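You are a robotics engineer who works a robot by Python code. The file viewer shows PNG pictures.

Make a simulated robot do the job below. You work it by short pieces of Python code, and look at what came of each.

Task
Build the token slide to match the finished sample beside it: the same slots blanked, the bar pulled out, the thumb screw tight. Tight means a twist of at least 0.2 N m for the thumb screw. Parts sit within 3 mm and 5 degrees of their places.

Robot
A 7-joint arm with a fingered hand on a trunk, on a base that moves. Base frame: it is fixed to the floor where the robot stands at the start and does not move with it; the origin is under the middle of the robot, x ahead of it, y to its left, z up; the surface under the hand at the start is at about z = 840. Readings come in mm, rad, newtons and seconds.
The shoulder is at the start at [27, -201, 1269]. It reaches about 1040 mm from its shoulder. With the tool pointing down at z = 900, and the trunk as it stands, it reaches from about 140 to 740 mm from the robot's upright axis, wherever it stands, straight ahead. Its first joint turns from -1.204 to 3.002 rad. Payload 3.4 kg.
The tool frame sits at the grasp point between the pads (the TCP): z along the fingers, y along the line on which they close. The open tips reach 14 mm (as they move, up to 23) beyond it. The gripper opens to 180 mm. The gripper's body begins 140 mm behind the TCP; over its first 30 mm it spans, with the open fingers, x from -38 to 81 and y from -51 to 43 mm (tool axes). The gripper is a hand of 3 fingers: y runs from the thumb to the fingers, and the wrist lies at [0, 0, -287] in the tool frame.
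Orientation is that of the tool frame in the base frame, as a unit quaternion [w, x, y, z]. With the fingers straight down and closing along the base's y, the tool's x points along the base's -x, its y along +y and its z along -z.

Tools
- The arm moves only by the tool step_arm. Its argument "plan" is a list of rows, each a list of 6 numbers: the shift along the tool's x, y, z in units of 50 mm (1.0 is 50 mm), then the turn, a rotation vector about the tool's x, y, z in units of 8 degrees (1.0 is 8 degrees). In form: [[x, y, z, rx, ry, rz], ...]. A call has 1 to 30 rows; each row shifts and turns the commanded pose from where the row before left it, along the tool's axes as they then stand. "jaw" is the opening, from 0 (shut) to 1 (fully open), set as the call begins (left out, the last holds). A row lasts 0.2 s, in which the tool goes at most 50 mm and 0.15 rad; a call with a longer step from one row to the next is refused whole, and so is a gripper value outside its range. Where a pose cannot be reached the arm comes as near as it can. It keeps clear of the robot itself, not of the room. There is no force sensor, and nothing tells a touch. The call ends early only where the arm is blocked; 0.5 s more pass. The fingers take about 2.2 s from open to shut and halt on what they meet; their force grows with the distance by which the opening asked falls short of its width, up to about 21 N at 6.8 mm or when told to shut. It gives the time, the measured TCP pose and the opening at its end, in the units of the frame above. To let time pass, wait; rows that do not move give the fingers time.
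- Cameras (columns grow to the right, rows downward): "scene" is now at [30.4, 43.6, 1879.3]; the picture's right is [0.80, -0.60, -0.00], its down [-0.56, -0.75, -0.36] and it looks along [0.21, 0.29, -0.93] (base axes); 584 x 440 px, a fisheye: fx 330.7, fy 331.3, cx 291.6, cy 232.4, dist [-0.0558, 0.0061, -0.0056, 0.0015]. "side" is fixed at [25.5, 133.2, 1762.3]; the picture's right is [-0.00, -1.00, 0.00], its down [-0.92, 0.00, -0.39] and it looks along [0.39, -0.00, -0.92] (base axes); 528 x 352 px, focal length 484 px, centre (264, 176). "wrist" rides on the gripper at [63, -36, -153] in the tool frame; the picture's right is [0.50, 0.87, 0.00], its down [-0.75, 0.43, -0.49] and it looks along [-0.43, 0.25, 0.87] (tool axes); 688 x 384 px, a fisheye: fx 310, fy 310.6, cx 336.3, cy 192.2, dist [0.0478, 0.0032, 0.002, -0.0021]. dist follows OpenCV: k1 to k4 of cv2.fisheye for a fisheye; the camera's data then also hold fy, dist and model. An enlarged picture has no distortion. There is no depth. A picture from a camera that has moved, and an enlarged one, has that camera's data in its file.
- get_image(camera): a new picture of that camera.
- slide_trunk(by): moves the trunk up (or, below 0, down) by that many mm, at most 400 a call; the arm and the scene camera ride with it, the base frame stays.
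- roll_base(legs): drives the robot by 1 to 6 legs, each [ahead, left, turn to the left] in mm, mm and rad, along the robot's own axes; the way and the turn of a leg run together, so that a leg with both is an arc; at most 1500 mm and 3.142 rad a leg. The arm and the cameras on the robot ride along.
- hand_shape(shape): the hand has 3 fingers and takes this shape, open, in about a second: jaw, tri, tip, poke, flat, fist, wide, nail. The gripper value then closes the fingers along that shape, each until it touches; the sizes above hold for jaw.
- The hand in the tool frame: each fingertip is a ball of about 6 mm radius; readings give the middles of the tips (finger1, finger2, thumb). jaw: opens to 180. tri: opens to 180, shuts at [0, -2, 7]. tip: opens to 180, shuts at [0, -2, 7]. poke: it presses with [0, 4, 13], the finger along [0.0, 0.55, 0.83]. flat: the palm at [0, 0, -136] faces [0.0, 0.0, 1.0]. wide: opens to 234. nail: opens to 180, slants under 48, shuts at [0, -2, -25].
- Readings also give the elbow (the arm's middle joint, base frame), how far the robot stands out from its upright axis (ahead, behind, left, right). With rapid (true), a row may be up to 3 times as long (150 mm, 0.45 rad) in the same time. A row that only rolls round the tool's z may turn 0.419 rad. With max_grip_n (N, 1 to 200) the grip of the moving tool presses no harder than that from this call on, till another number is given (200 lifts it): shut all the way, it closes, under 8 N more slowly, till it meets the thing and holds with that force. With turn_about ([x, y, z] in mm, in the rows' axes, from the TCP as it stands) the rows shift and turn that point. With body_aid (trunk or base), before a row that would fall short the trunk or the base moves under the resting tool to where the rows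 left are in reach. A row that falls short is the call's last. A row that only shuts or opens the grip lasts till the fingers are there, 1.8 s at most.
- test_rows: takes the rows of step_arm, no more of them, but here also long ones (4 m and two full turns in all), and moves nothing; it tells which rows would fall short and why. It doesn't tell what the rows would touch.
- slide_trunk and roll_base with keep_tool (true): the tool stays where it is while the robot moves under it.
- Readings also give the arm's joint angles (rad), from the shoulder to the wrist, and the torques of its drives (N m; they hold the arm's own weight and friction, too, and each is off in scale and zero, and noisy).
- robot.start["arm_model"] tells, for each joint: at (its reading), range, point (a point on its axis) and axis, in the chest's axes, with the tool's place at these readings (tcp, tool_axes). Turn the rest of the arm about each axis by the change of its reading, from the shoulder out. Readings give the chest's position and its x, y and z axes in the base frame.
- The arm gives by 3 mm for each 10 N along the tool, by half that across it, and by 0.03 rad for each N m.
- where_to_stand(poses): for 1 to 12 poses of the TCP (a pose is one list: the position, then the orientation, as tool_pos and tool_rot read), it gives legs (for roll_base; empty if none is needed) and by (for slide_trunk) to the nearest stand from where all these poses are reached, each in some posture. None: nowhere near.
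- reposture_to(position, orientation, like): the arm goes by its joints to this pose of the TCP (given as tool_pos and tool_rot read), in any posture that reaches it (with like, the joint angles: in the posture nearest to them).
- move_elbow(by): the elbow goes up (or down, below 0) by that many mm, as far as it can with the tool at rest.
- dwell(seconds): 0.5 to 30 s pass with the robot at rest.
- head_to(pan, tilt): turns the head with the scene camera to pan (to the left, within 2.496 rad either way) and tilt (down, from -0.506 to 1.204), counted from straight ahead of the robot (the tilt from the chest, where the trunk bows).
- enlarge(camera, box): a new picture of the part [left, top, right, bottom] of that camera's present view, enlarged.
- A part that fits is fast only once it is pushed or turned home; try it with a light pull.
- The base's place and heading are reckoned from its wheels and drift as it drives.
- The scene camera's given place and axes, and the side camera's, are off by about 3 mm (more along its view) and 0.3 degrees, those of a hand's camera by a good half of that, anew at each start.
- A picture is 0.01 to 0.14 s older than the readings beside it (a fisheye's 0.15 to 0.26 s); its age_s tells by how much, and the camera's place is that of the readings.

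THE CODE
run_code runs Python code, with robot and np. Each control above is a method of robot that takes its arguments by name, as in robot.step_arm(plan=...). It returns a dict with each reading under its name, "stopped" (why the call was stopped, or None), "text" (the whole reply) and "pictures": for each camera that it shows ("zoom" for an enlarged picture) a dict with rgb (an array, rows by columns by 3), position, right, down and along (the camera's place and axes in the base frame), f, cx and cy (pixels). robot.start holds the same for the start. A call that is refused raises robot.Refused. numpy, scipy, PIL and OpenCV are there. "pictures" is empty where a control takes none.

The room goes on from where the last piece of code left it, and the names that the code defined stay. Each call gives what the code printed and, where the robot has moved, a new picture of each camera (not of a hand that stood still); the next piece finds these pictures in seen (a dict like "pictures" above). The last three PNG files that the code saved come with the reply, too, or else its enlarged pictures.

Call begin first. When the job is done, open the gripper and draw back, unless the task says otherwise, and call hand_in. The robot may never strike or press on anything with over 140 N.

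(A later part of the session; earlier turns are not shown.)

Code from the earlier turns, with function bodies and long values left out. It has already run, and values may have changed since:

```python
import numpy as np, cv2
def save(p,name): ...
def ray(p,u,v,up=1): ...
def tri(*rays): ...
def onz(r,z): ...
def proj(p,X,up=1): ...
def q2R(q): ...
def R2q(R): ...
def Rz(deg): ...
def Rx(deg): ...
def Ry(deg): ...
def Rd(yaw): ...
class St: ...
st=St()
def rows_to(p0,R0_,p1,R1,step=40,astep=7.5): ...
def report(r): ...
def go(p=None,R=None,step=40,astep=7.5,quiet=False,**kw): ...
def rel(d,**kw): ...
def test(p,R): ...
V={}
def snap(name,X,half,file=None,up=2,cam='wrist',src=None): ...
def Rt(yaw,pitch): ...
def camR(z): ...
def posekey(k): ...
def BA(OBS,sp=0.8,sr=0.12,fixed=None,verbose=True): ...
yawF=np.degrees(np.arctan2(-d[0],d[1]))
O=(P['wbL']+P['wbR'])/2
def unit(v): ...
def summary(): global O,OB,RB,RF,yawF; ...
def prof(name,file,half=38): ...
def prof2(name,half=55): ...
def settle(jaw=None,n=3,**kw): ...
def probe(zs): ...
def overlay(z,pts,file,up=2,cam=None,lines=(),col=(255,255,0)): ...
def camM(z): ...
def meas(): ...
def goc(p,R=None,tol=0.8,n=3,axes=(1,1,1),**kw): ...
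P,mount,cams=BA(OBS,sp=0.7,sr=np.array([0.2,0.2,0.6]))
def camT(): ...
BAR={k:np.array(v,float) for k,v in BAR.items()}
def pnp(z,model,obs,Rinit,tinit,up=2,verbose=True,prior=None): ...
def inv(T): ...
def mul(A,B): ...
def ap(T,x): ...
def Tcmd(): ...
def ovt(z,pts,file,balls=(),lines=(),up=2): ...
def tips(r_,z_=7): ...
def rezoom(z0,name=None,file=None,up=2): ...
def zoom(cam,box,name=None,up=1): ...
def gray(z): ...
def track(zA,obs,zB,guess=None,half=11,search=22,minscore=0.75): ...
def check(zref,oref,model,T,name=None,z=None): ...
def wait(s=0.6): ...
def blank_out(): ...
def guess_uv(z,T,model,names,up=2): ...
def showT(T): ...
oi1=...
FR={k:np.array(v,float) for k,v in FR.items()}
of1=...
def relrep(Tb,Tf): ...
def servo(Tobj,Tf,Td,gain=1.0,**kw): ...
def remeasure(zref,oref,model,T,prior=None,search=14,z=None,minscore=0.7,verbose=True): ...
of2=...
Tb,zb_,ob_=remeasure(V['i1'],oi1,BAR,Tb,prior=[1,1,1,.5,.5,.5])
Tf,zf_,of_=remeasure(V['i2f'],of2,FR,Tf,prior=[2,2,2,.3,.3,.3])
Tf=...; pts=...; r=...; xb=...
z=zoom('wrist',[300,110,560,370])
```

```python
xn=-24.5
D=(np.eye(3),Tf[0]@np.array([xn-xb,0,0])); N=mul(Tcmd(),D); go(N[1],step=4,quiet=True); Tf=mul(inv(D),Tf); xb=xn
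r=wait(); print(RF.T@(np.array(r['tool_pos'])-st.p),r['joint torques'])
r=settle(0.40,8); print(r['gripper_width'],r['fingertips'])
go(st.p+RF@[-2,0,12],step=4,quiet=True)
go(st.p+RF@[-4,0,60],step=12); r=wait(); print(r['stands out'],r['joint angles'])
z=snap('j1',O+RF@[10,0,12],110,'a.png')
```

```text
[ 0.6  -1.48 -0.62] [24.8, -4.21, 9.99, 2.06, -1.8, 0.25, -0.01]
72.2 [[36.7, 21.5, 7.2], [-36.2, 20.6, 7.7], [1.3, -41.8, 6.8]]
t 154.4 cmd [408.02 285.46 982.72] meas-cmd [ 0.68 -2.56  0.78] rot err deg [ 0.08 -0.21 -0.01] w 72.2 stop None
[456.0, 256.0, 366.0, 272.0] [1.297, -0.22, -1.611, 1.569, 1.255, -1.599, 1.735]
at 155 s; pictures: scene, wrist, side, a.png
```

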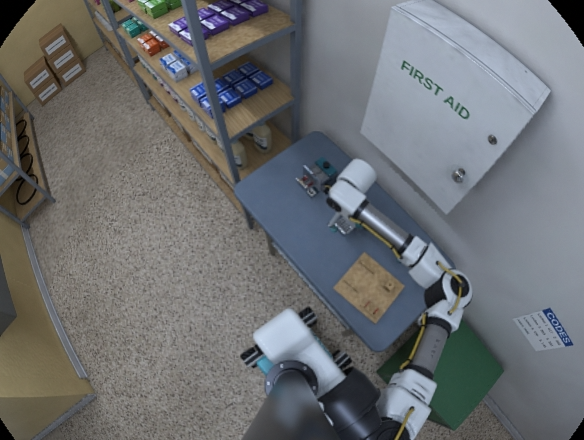

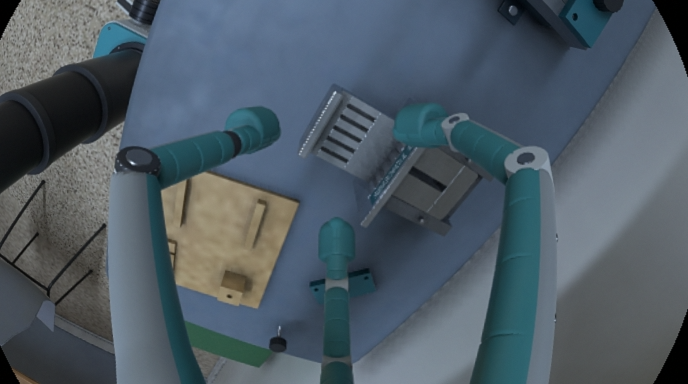

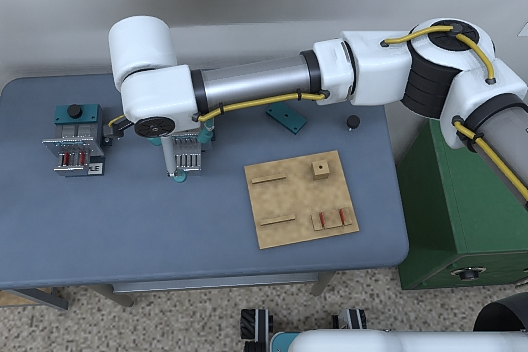

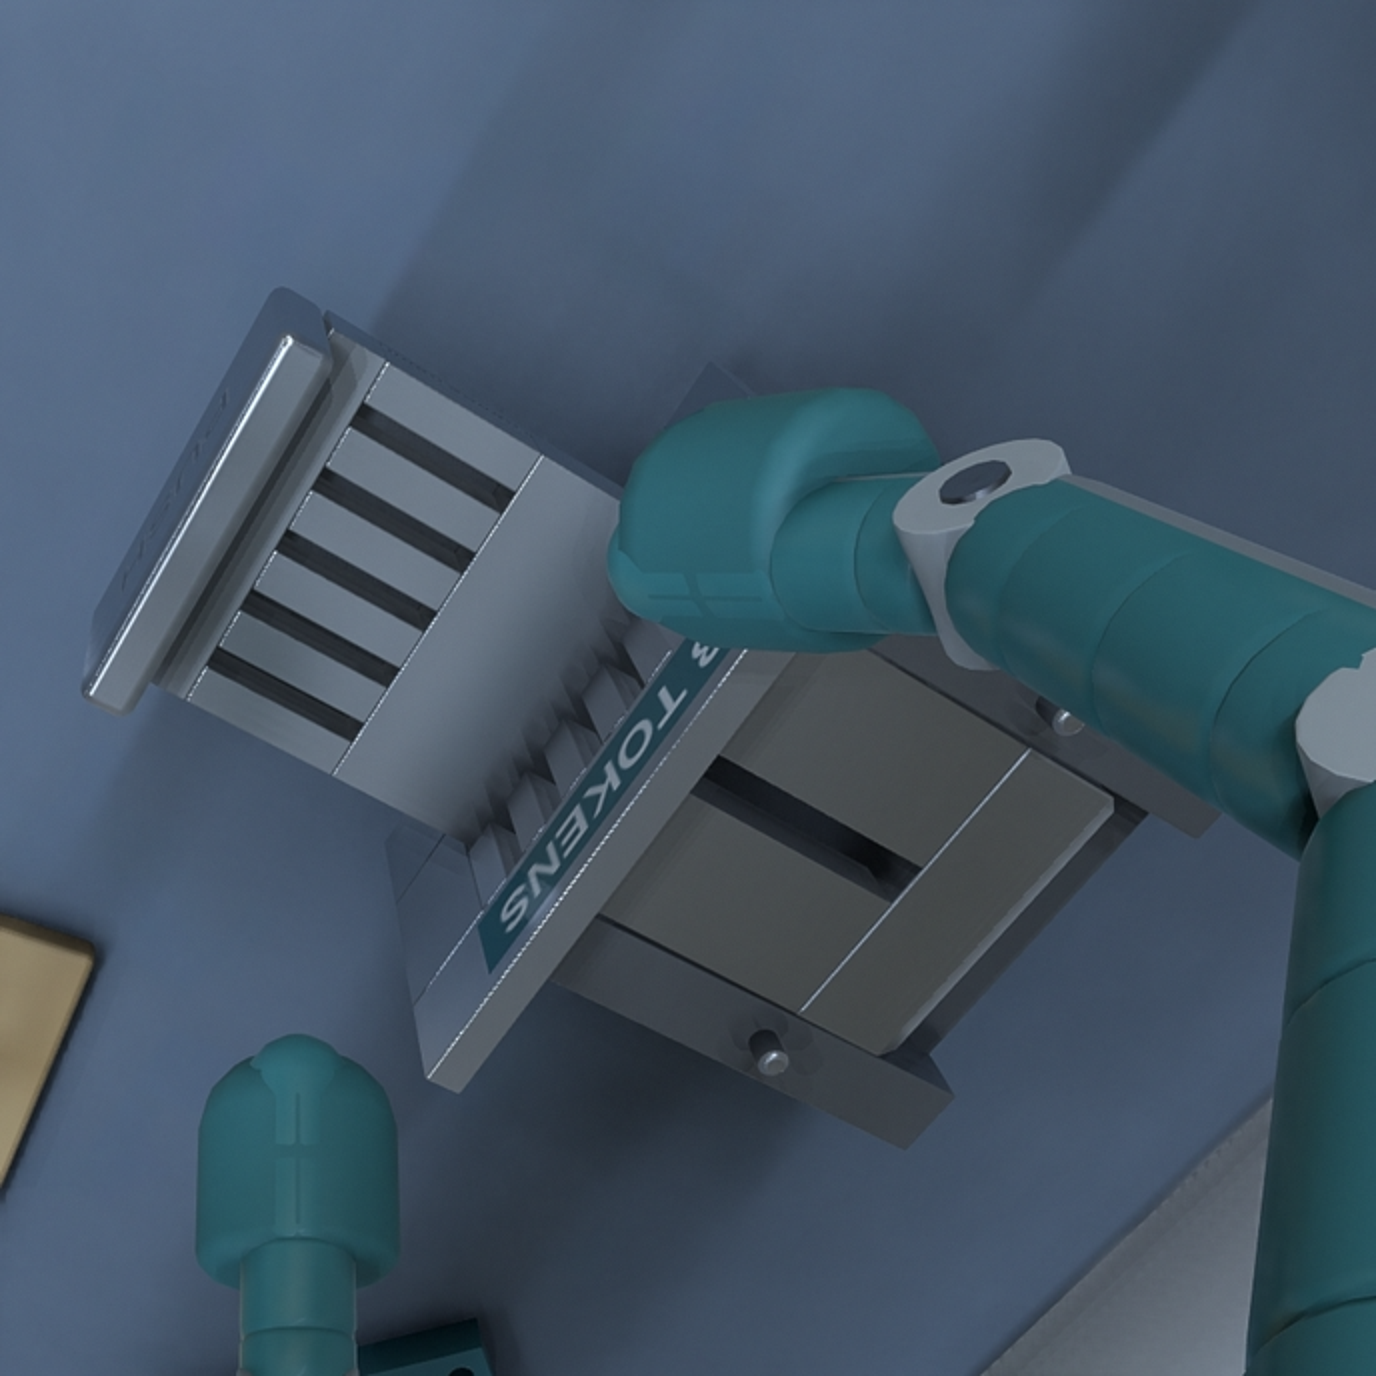

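```python
L=np.array([np.array(l[2])-l[0] for l in st.log[-45:]]); print('bias',np.median(L,0))
oj=dict(s4R=(388,363),s3R=(542,456),s4L=(188,700),s3L=(333,774),s5R=(334,330),s1R=(1031,750),s1L=(801,1012),g1R=(922,869),g1L=(892,902))
ojf=dict(ptfR=(428,1077),ptbR=(459,1093),lbR=(477,925),ltR=(490,973),wtR=(468,846),pinR=(774,1063),pinL=(1070,720),rRo=(906,1150),rRi=(955,1097),fbR=(929,1054),rLi=(1196,838),shR=(415,1003),slR=(396,905))
Tf=pnp(V['j1'],FR,ojf,*mul(inv(Tcmd()),(RF,O)),prior=[3,3,3,.3,.3,.3])
Tb=pnp(V['j1'],BAR,oj,*mul(Tf,(np.eye(3),np.array([-24.5,0,12])))); TbF=relrep(Tb,Tf)
def rayT(z,uv,T,up=2):
    """ray in the object's frame"""
    Rc,tc=camT(); zz=dict(z); zz.update(right=Rc[:,0],down=Rc[:,1],along=Rc[:,2],position=tc)
    o,d=ray(zz,*uv,up); return ap(inv(T),o),T[0].T@d
sl=[[(364,403),(351,424),(516,493),(501,515)],[(326,466),(313,487),(477,553),(463,573)],[(289,529),(276,549),(439,610),(425,631)],[(252,590),(240,609),(401,668),(388,687)],[(218,646),(206,667),(364,722),(351,742)]]
for s in sl: print(np.array([onz(rayT(V['j1'],uv,Tb),0)[:2] for uv in s]).ravel())
# sample
os2=dict(ptfR=(346,784),ptfL=(1084,747),shR=(319,681),shL=(1043,641),slR=(278,519),slL=(977,478),lbR=(461,686),ltR=(480,760),ltL=(943,737),lbL=(919,661),ptbR=(320,817))
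Tm=(V['s2']['cmd'][1],V['s2']['cmd'][0])
Ts=pnp(V['s2'],FR,os2,*mul(inv(Tm),(RF,O+RF@[0,205,0])),prior=[30,30,2,.3,.3,1]); print(mul(Tm,Ts)[1])
for n,uv in dict(s3L=(496,502),s4L=(652,301),s5L=(715,222),blankA=(555,498),blankB=(787,485)).items(): print(n,onz(rayT(V['s2'],uv,Ts),12))
for uv in [(582,569),(596,567),(738,378),(752,378),(817,554),(831,553),(1003,364),(1018,363)]: print(onz(rayT(V['s2'],uv,Ts),23))
zz=dict(V['k5']); c=cams['k5']; zz.update(right=c[0][:,0],down=c[0][:,1],along=c[0][:,2],position=c[1])
K2=np.array([onz(ray(zz,*uv,2),868.1) for uv in [(560,1060),(861,1018),(871,1040),(568,1085)]]); print(K2)
K1=np.array([P['k1'+c] for c in 'abcd']); print(K1.mean(0),K2.mean(0))
```

```text
bias [ 0.3  -1.32  0.06]
pnp rms 1.94 worst wtR 8.0 delta [ 3.31  0.22  0.43  0.1  -0.07  0.14]
pnp rms 1.14 worst g1R 2.2 delta [ 0.31 -0.14  0.2   0.    0.39  0.57]
bar in frame: origin [-24.65   0.61  11.78] yaw,pitch,roll [-0.55  0.01  0.42] tail mid [86.34 -0.41  5.77] (want y 0, z 6.4)
[-25.02  21.82 -25.08  18.55  -0.26  21.77  -0.32  18.14]
[-25.07  11.95 -25.13   8.56  -0.2   11.88  -0.31   8.44]
[-25.     1.78 -25.14  -1.62  -0.27   2.09  -0.29  -1.61]
[-25.08  -8.52 -25.16 -11.85  -0.25  -8.19  -0.31 -11.68]
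[-25.16 -18.33 -25.09 -22.04  -0.44 -18.23  -0.42 -21.98]
pnp rms 1.5 worst lbL 4.2 delta [ 9.35 14.38  0.33  0.21 -0.06  0.05]
[444.9  507.15 894.23]
s3L [-10.54 -27.9   12.  ]
s4L [-35.51 -27.77  12.  ]
s5L [-43.95 -27.52  12.  ]
blankA [-10.62 -20.26  12.  ]
blankB [-10.52   9.79  12.  ]
[ -9.26 -18.28  23.  ]
[ -9.45 -16.61  23.  ]
[-33.78 -19.11  23.  ]
[-33.68 -17.41  23.  ]
[-9.52 11.6  23.  ]
[-9.55 13.35 23.  ]
[-33.48  11.48  23.  ]
[-33.49  13.18  23.  ]
[[311.67 -22.6  868.1 ]
 [334.99 -18.18 868.1 ]
 [335.57 -20.39 868.1 ]
 [312.   -25.15 868.1 ]]
[316.06  17.93 868.02] [323.56 -21.58 868.1 ]
at 155 s; pictures: none, as the robot has not moved
```

```python
bias=np.array([0.4,-1.5,0.0])
yawK=np.degrees(np.arctan2(*( (K1[1]+K1[2]-K1[0]-K1[3])+(K2[1]+K2[2]-K2[0]-K2[3]))[[1,0]])); print(yawK)
RK=Rz(yawK); c1=K1.mean(0); c2=K2.mean(0)
go([370,200,990],Rd(-40),step=25,astep=6,jaw=0.16,quiet=True)
pk=c1+RK@[0,3,4]-bias
go(pk+[0,0,90],Rd(yawK),step=25,astep=6,quiet=True)
go(pk+[0,0,25],step=15); r=wait(); print(r['joint angles'],r['elbow'],r['fingertips'])
KM={n:P[n] for n in ['k1a','k1b','k1c','k1d','w1a','w1b','w1c']}; KM.update(k2a=K2[0],k2b=K2[1],k2c=K2[2],k2d=K2[3])
def Tact(): return st.R,st.p+bias
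z=zoom('wrist',[256,90,416,250]); V['k7']=z
ovt(z,{n:ap(inv(Tact()),KM[n]) for n in KM},'a.png',balls=tips(20.4))
snap('t2',c1,25,'b.png',cam='side')
```

```text
10.973064422608463
t 161.4 cmd [315.09  22.37 897.02] meas-cmd [-0.09 -0.17  0.38] rot err deg [-0.23 -0.02 -0.19] w 28.3 stop None
[1.299, 0.421, -1.943, 2.32, 1.051, -1.414, 0.229] [367.3, -331.2, 1260.3] [[18.2, 10.0, 7.7], [-17.6, 9.8, 8.0], [-0.8, -20.7, 7.5]]
at 162 s; pictures: scene, wrist, side, a.png, b.png
```

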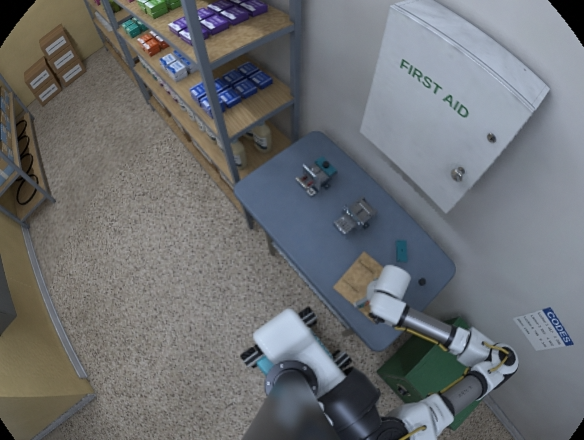

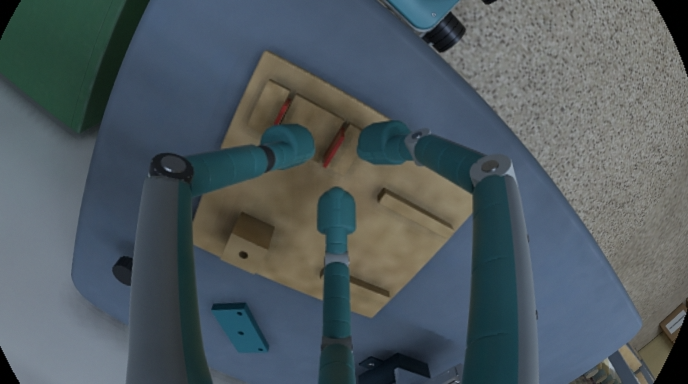

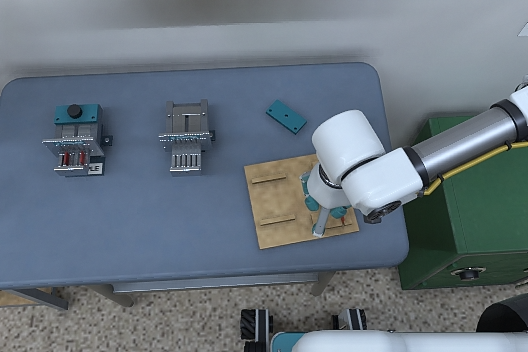

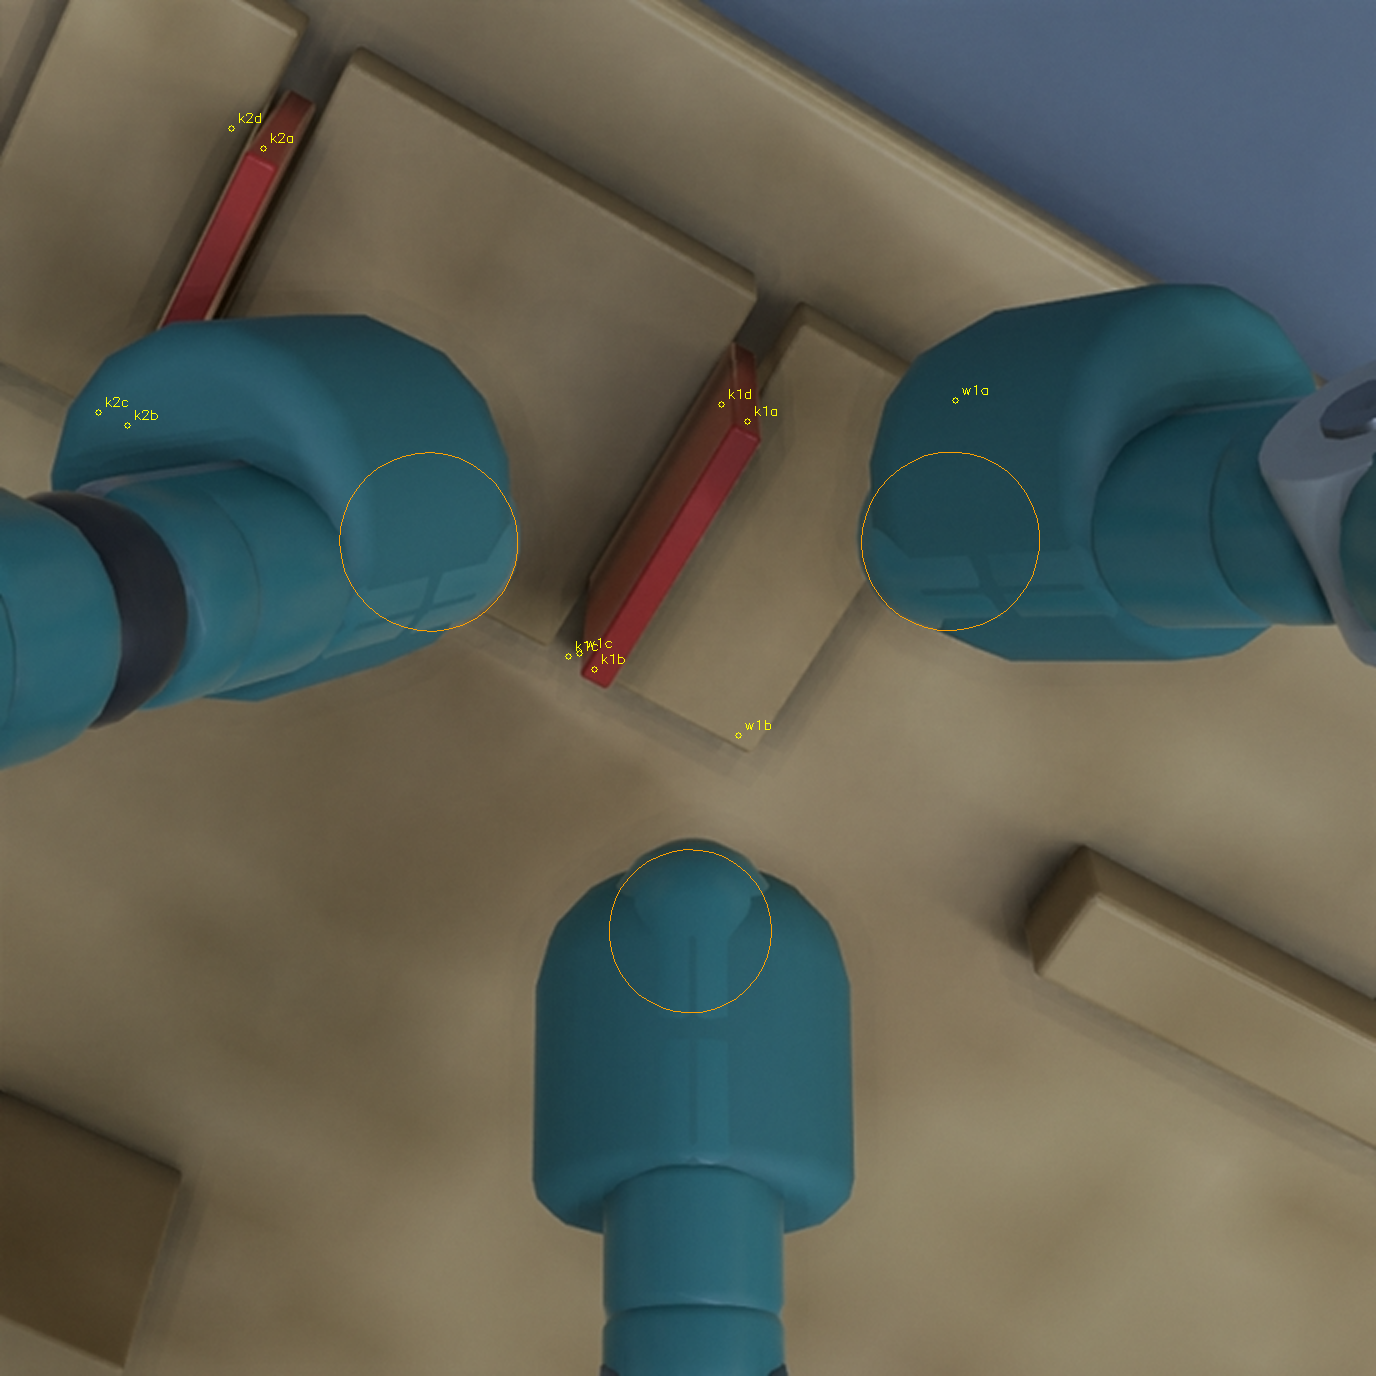

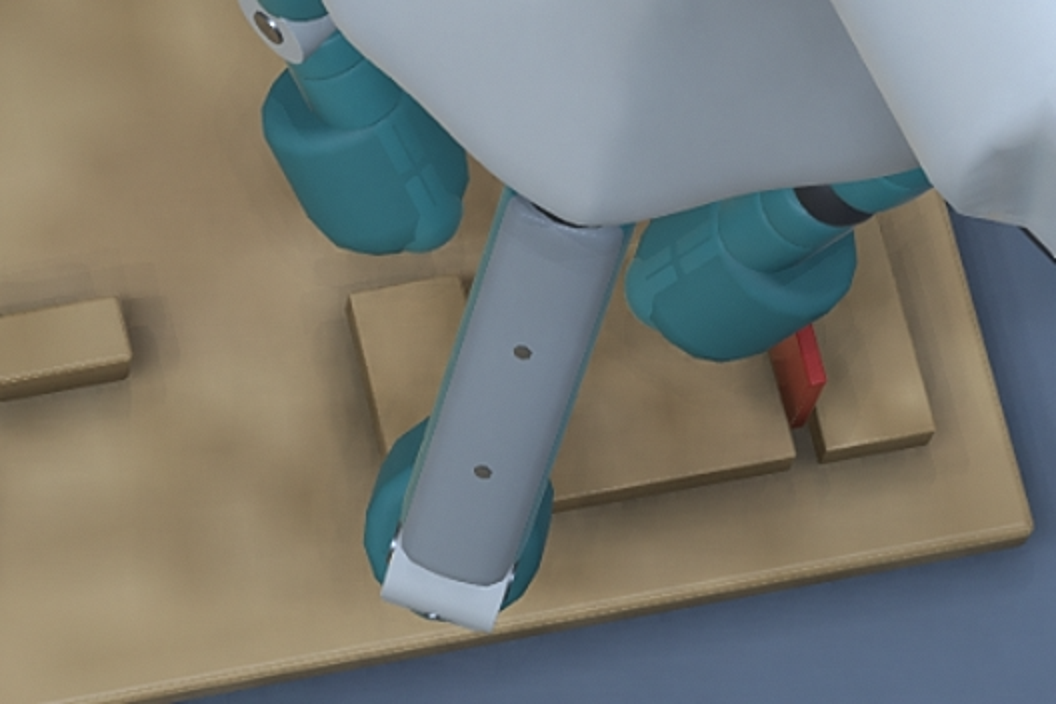

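```python
ok7=dict(k1d=(734,423),k1a=(760,439),k1b=(607,688),k1c=(581,674),k2d=(248,152),k2a=(275,167),w1b=(750,752))
Tk=pnp(V['k7'],KM,ok7,*inv(Tact()),prior=[2,2,1,.2,.2,.3])
print(ap(Tk,c1))
want=np.array([1.0,-3.0,4.0])
d=ap(Tk,c1)-want
go(st.p+st.R@d,step=6,quiet=True); Tk=mul(inv((np.eye(3),d)),Tk); r=wait()
z=rezoom(V['k7'],'k8')
ovt(z,{n:ap(Tk,KM[n]) for n in KM},'a.png',balls=tips(20.4))
```

```text
pnp rms 1.39 worst k2d 2.8 delta [-0.69  1.55 -0.45 -0.05 -0.07 -0.11]
[-0.67 -1.45 28.54]
at 164 s; pictures: scene, wrist, side, a.png
```

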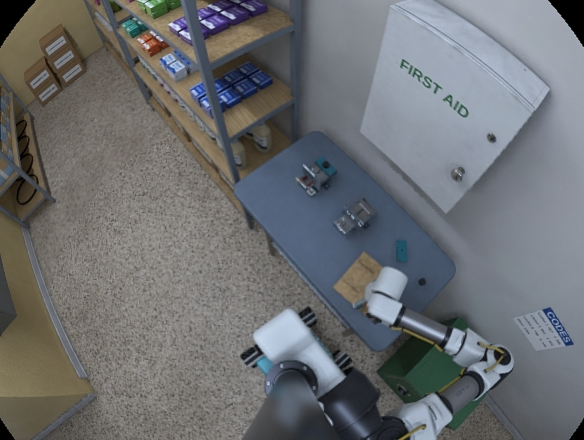

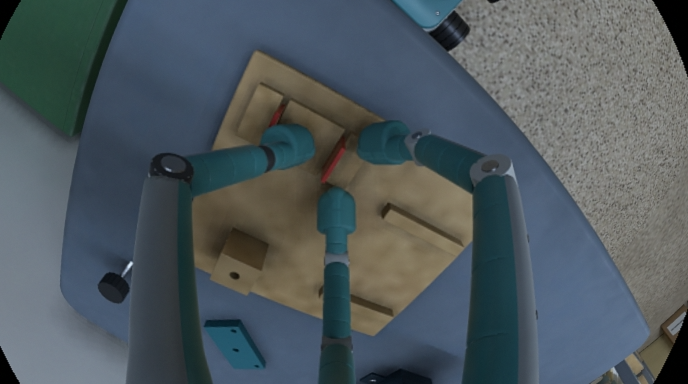

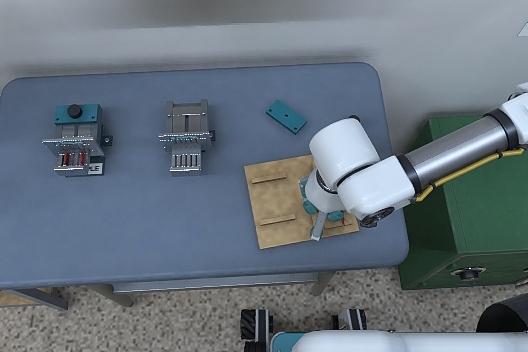

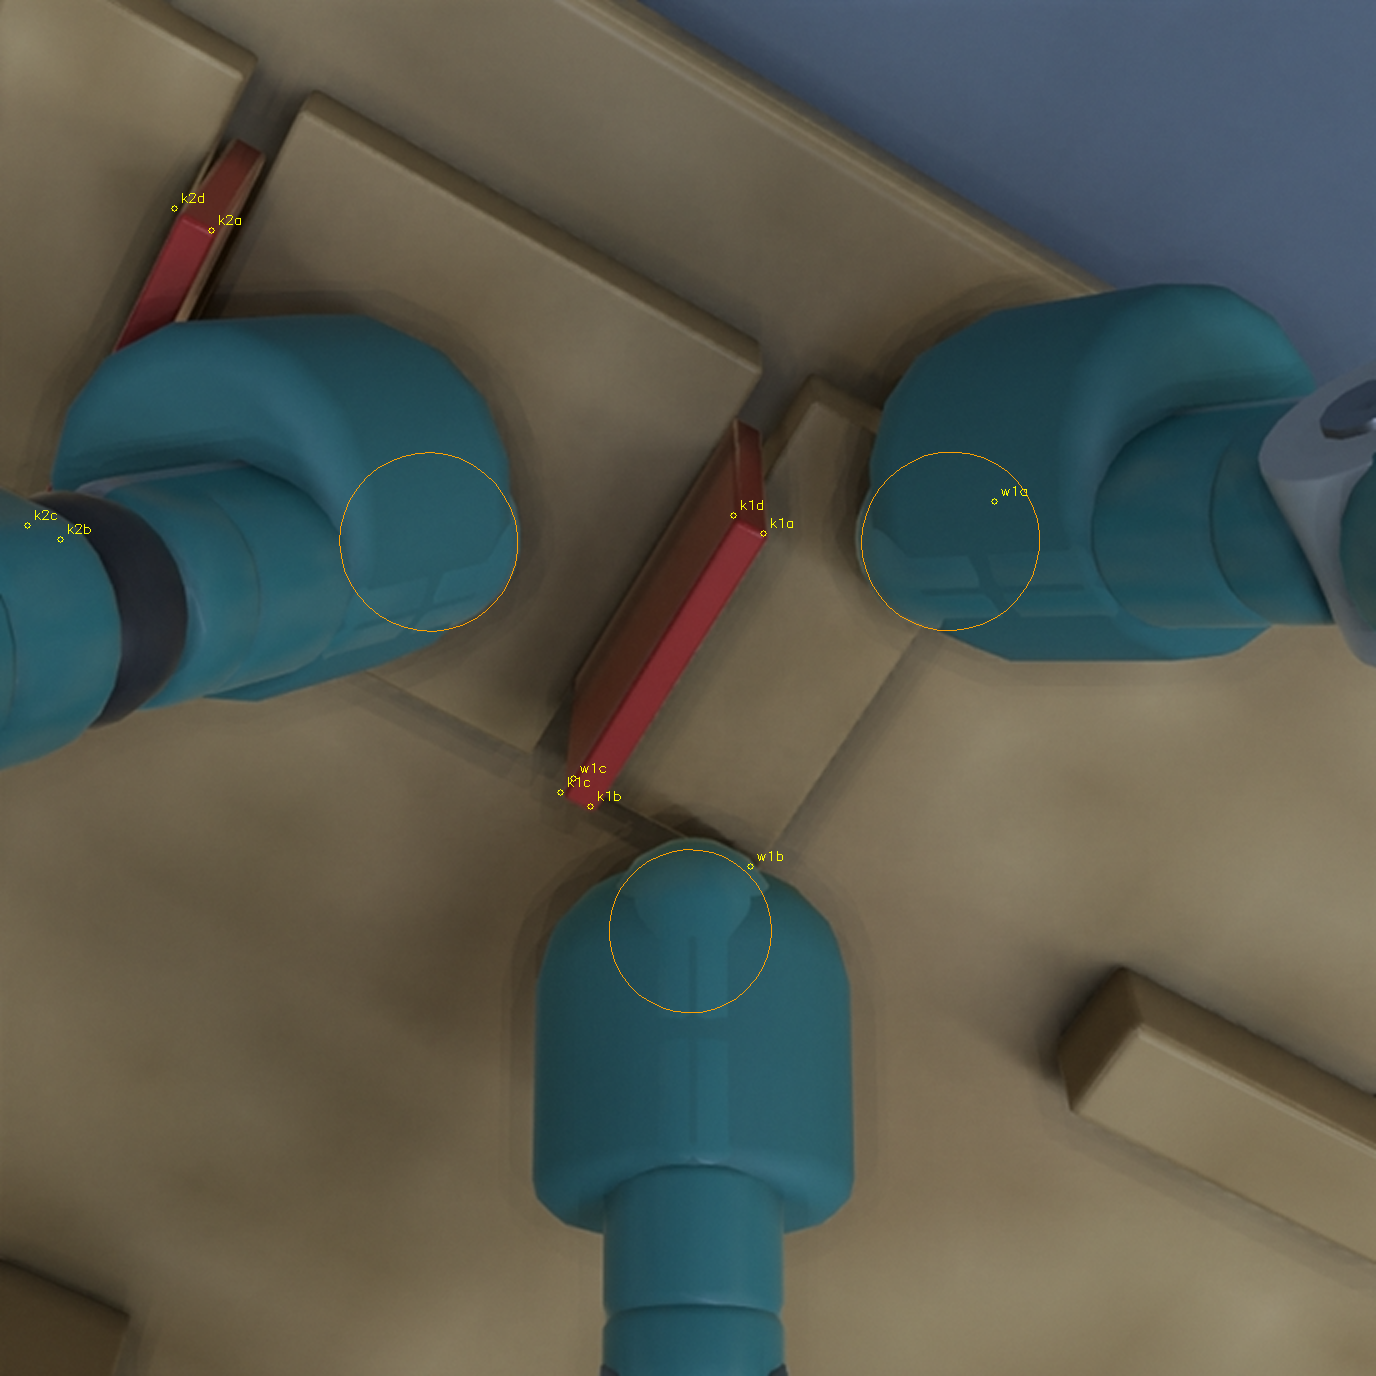

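```python
go(st.p+[0,0,-1.0],quiet=True)
r=settle(0.07,4); print(r['gripper_width'],r['fingertips'])
r=settle(0.0,8,max_grip_n=12); r=wait(); print(r['gripper_width'],r['fingertips'],np.array(r['tool_pos'])-st.p)
z=rezoom(V['k7'],'k9'); ovt(z,{},'a.png',balls=r['fingertips'])
snap('t2',c1,25,'b.png',cam='side')
```

```text
11.8 [[11.2, 6.2, 7.1], [-11.9, 6.0, 6.4], [-0.6, -12.8, 8.8]]
1.7 [[5.3, 2.7, 6.8], [-3.9, 3.3, 5.3], [-0.3, -6.2, 6.9]] [ 0.27 -1.01  0.12]
at 169 s; pictures: scene, wrist, side, a.png, b.png
```

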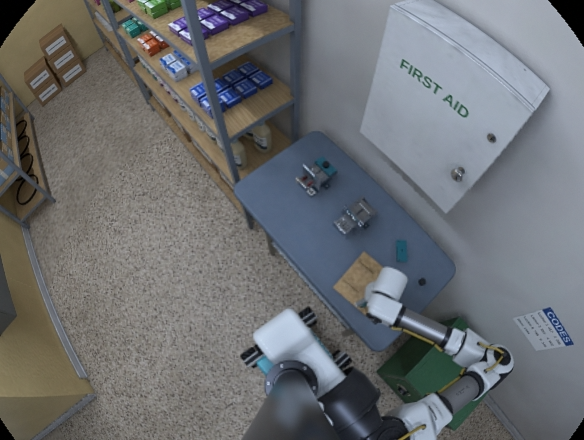

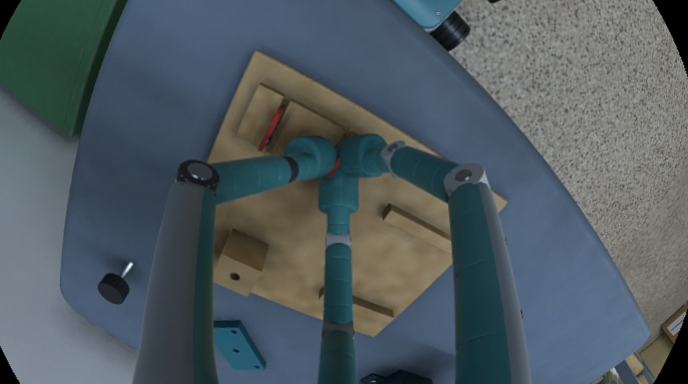

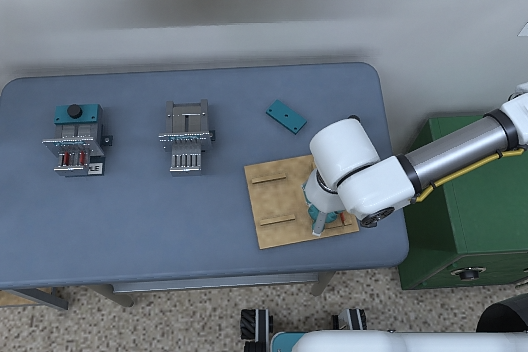

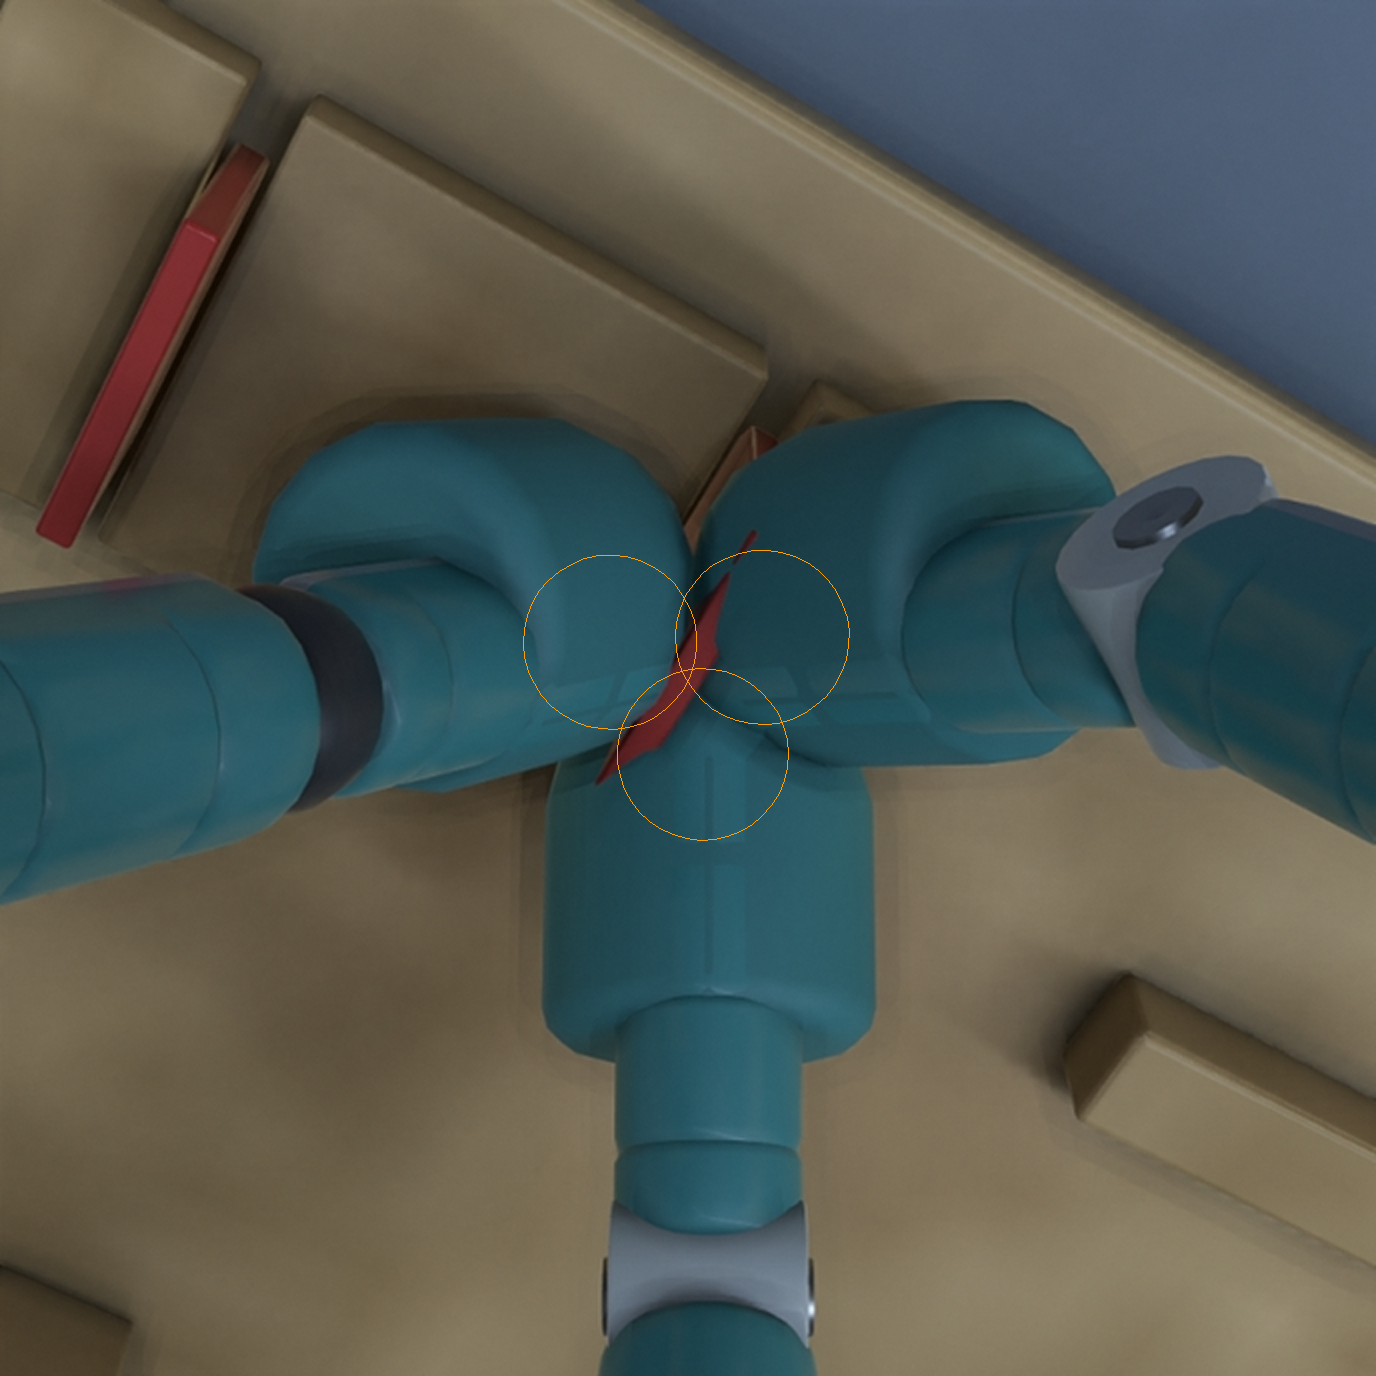

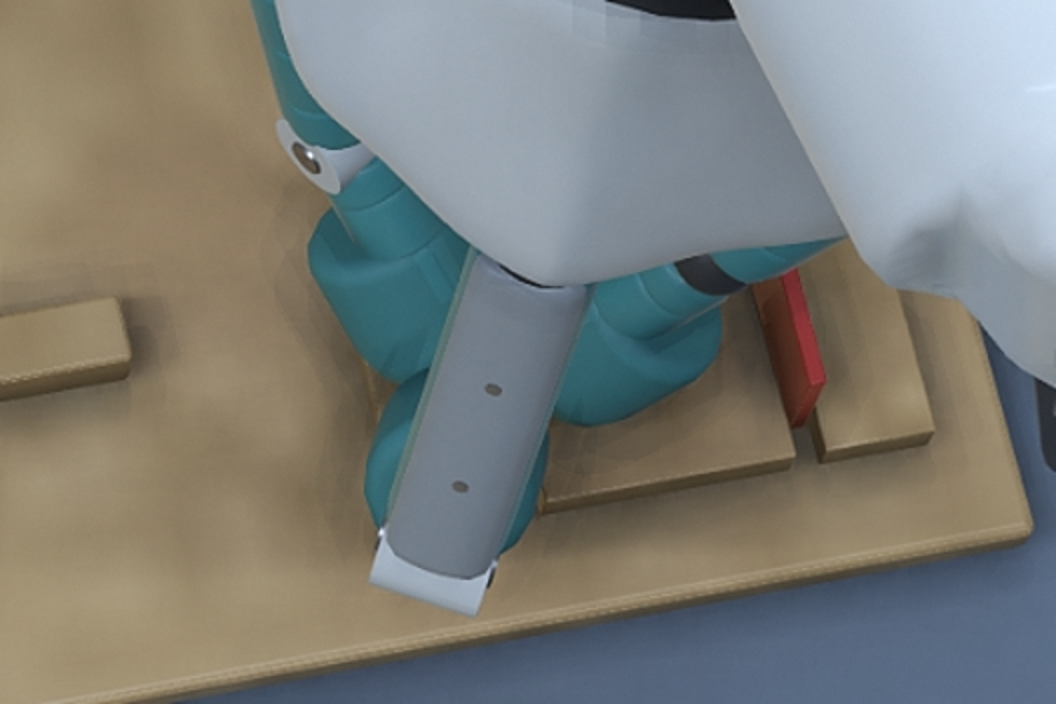

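```python
go(st.p+[0,0,12],step=3,quiet=True); go(st.p+[0,0,45],step=10,quiet=True); r=wait(); print(r['gripper_width'],r['fingertips'])
z=zoom('wrist',[306,125,366,185],'a.png',2); V['h1']=z
snap('t2',st.p+[0,0,-20],25,'b.png',cam='side')
snap('t3',st.p+[0,0,-20],14,'c.png',cam='scene',up=1)
```

```text
1.8 [[4.6, 1.9, 6.7], [-4.3, 2.3, 7.2], [0.5, -8.4, 6.4]]
at 172 s; pictures: scene, wrist, side, a.png, b.png, c.png
```

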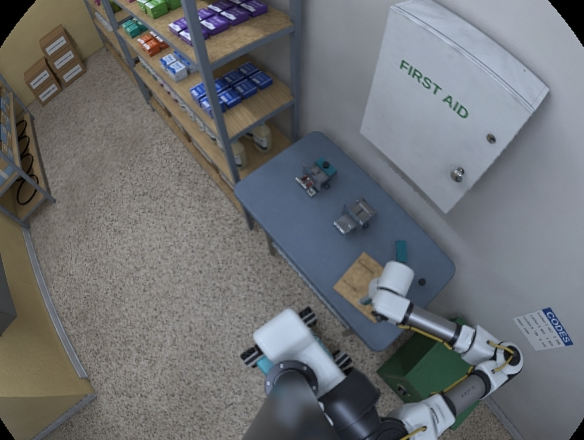

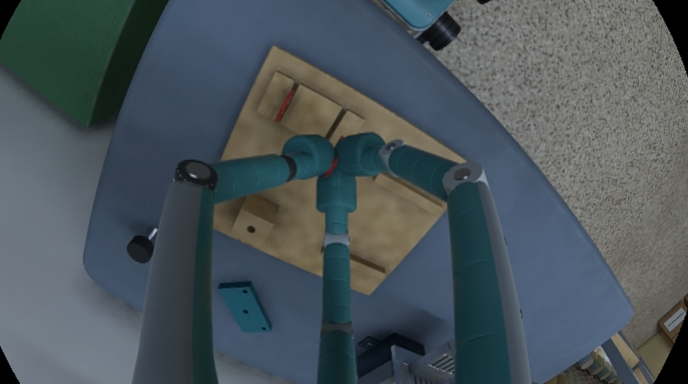

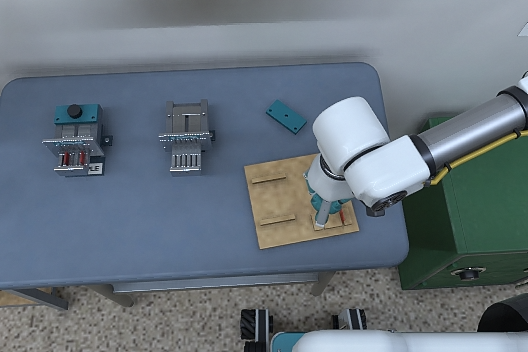

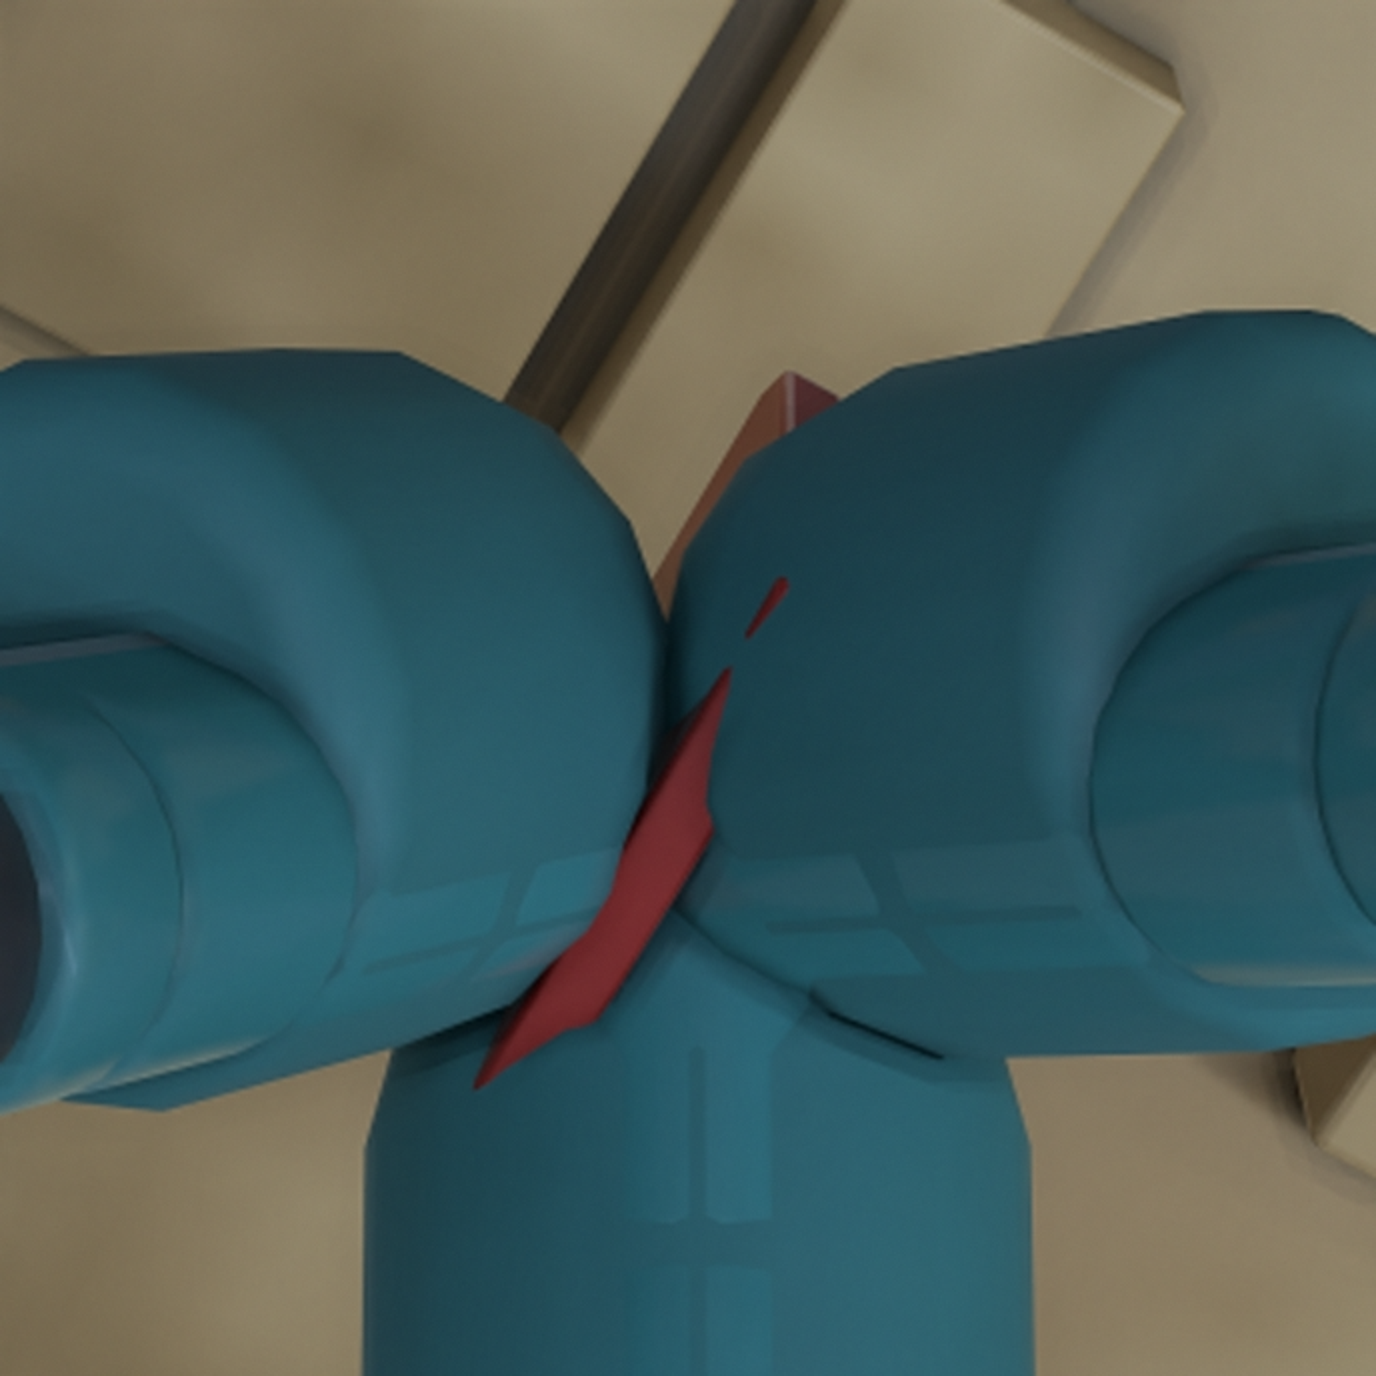

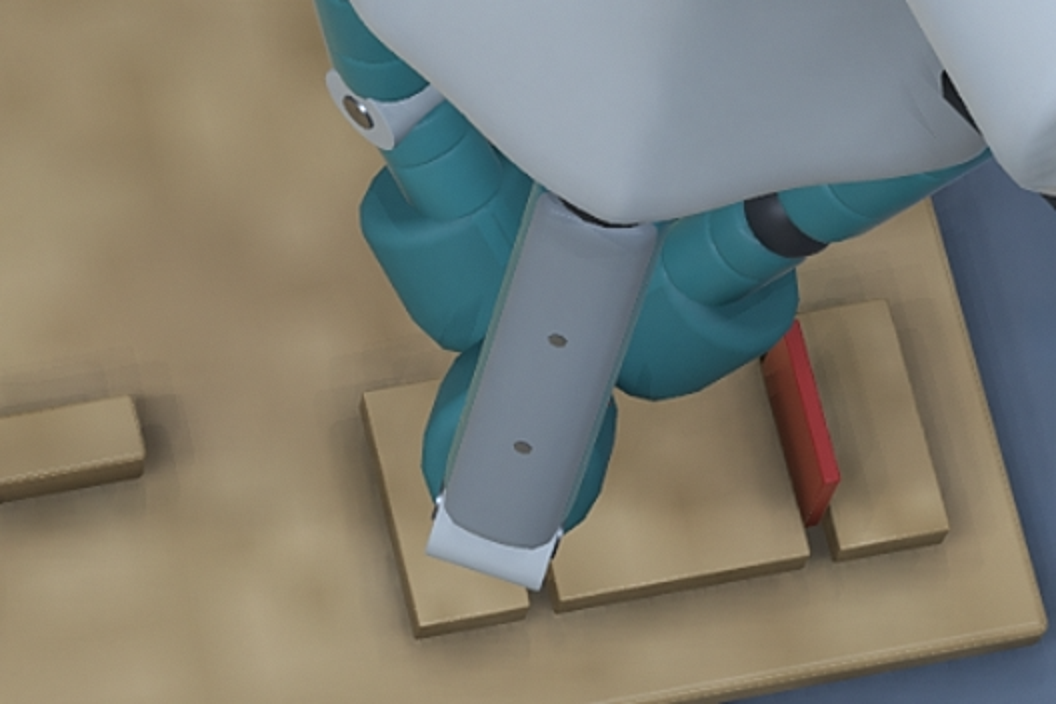

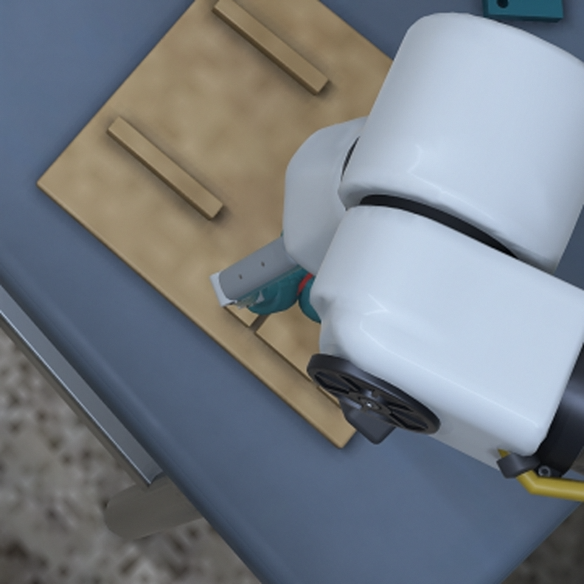

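```python
I3=(np.eye(3),np.zeros(3))
top=onz(rayT(V['k8'],(737,518),I3),4.0); o,d=rayT(V['k8'],(738,421),I3); b=o+d*(top[0]-o[0])/d[0]; print('blank top corner',top,'bottom',b)
H=21.5
BL=dict(tn=(11.9,-1.2,0),tf=(-11.9,-1.2,0),bn=(11.9,-1.2,H),bf=(-11.9,-1.2,H),bn2=(11.9,1.2,H),tn2=(11.9,1.2,0),tf2=(-11.9,1.2,0),bf2=(-11.9,1.2,H))
BL={k:np.array(v,float) for k,v in BL.items()}
oh=dict(tn=(780,575),tf=(474,1088),bn=(790,371))
Tl=pnp(V['h1'],BL,oh,np.eye(3),np.array([1.,-3,3]),prior=[2,2,0.3,5,3,3]); showT(Tl); print('bottom mid',ap(Tl,[0,0,H]))
ovt(V['h1'],{},'a.png',lines=[(ap(Tl,BL[a]),ap(Tl,BL[b])) for a,b in [('tn','tf'),('tn','bn'),('bn','bf'),('bn','bn2'),('tn2','tf2')]],up=1)
# bar frame in world
TbW=mul((RF,O),TbF); TbW=(Rz(yawF-0.4),TbW[1]); print(TbW[1])
RD=np.diag([-1.,1,-1])   # blank axes in the bar's frame
def blank_target(y,h): return (RD,np.array([-12.65,y,h+H]))   # h: bottom edge above the bar's top
N=mul(mul(TbW,blank_target(10.1,45)),inv(Tl)); print(N[1])
go([330,120,985],step=20,quiet=True)
go(N[1]-bias+[-10,0,25],N[0],step=20,quiet=True)
N=mul(mul(TbW,blank_target(10.1,14)),inv(Tl)); go(N[1]-bias,N[0],step=8); r=wait(); print(r['gripper_width'],r['fingertips'])
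z=zoom('wrist',[256,70,416,230]); V['h2']=z
Tb=mul(inv(Tact()),TbW)
for i,y in enumerate([20.1,10.1,0,-10.1,-20.1]):
    for nm,x in (('a',-25.1),('b',-0.25)):
        BAR[f'q{i+1}{nm}R']=np.array([x,y+1.75,0]); BAR[f'q{i+1}{nm}L']=np.array([x,y-1.75,0])
ovt(z,{n:ap(Tb,BAR[n]) for n in BAR},'b.png')
```

```text
blank top corner [12.89 -3.8   4.  ] bottom [12.89 -3.31 24.  ]
pnp rms 26.69 worst tf 65.3 delta [-0.35  1.16  1.32 -2.26 -0.21 -3.71]
obj in tool: t [ 0.75 -1.88  4.26] euler [-3.71 -0.28 -2.25]
bottom mid [ 0.7  -1.02 25.74]
[433.57 284.55 906.9 ]
[421.16 295.96 977.58]
t 179.1 cmd [420.76 297.46 946.58] meas-cmd [ 0.64 -2.16  0.22] rot err deg [-0.02 -0.14  0.17] w 1.4 stop None
1.4 [[4.6, 1.9, 6.7], [-4.3, 2.3, 7.2], [0.5, -8.4, 6.4]]
at 180 s; pictures: scene, wrist, side, a.png, b.png
```

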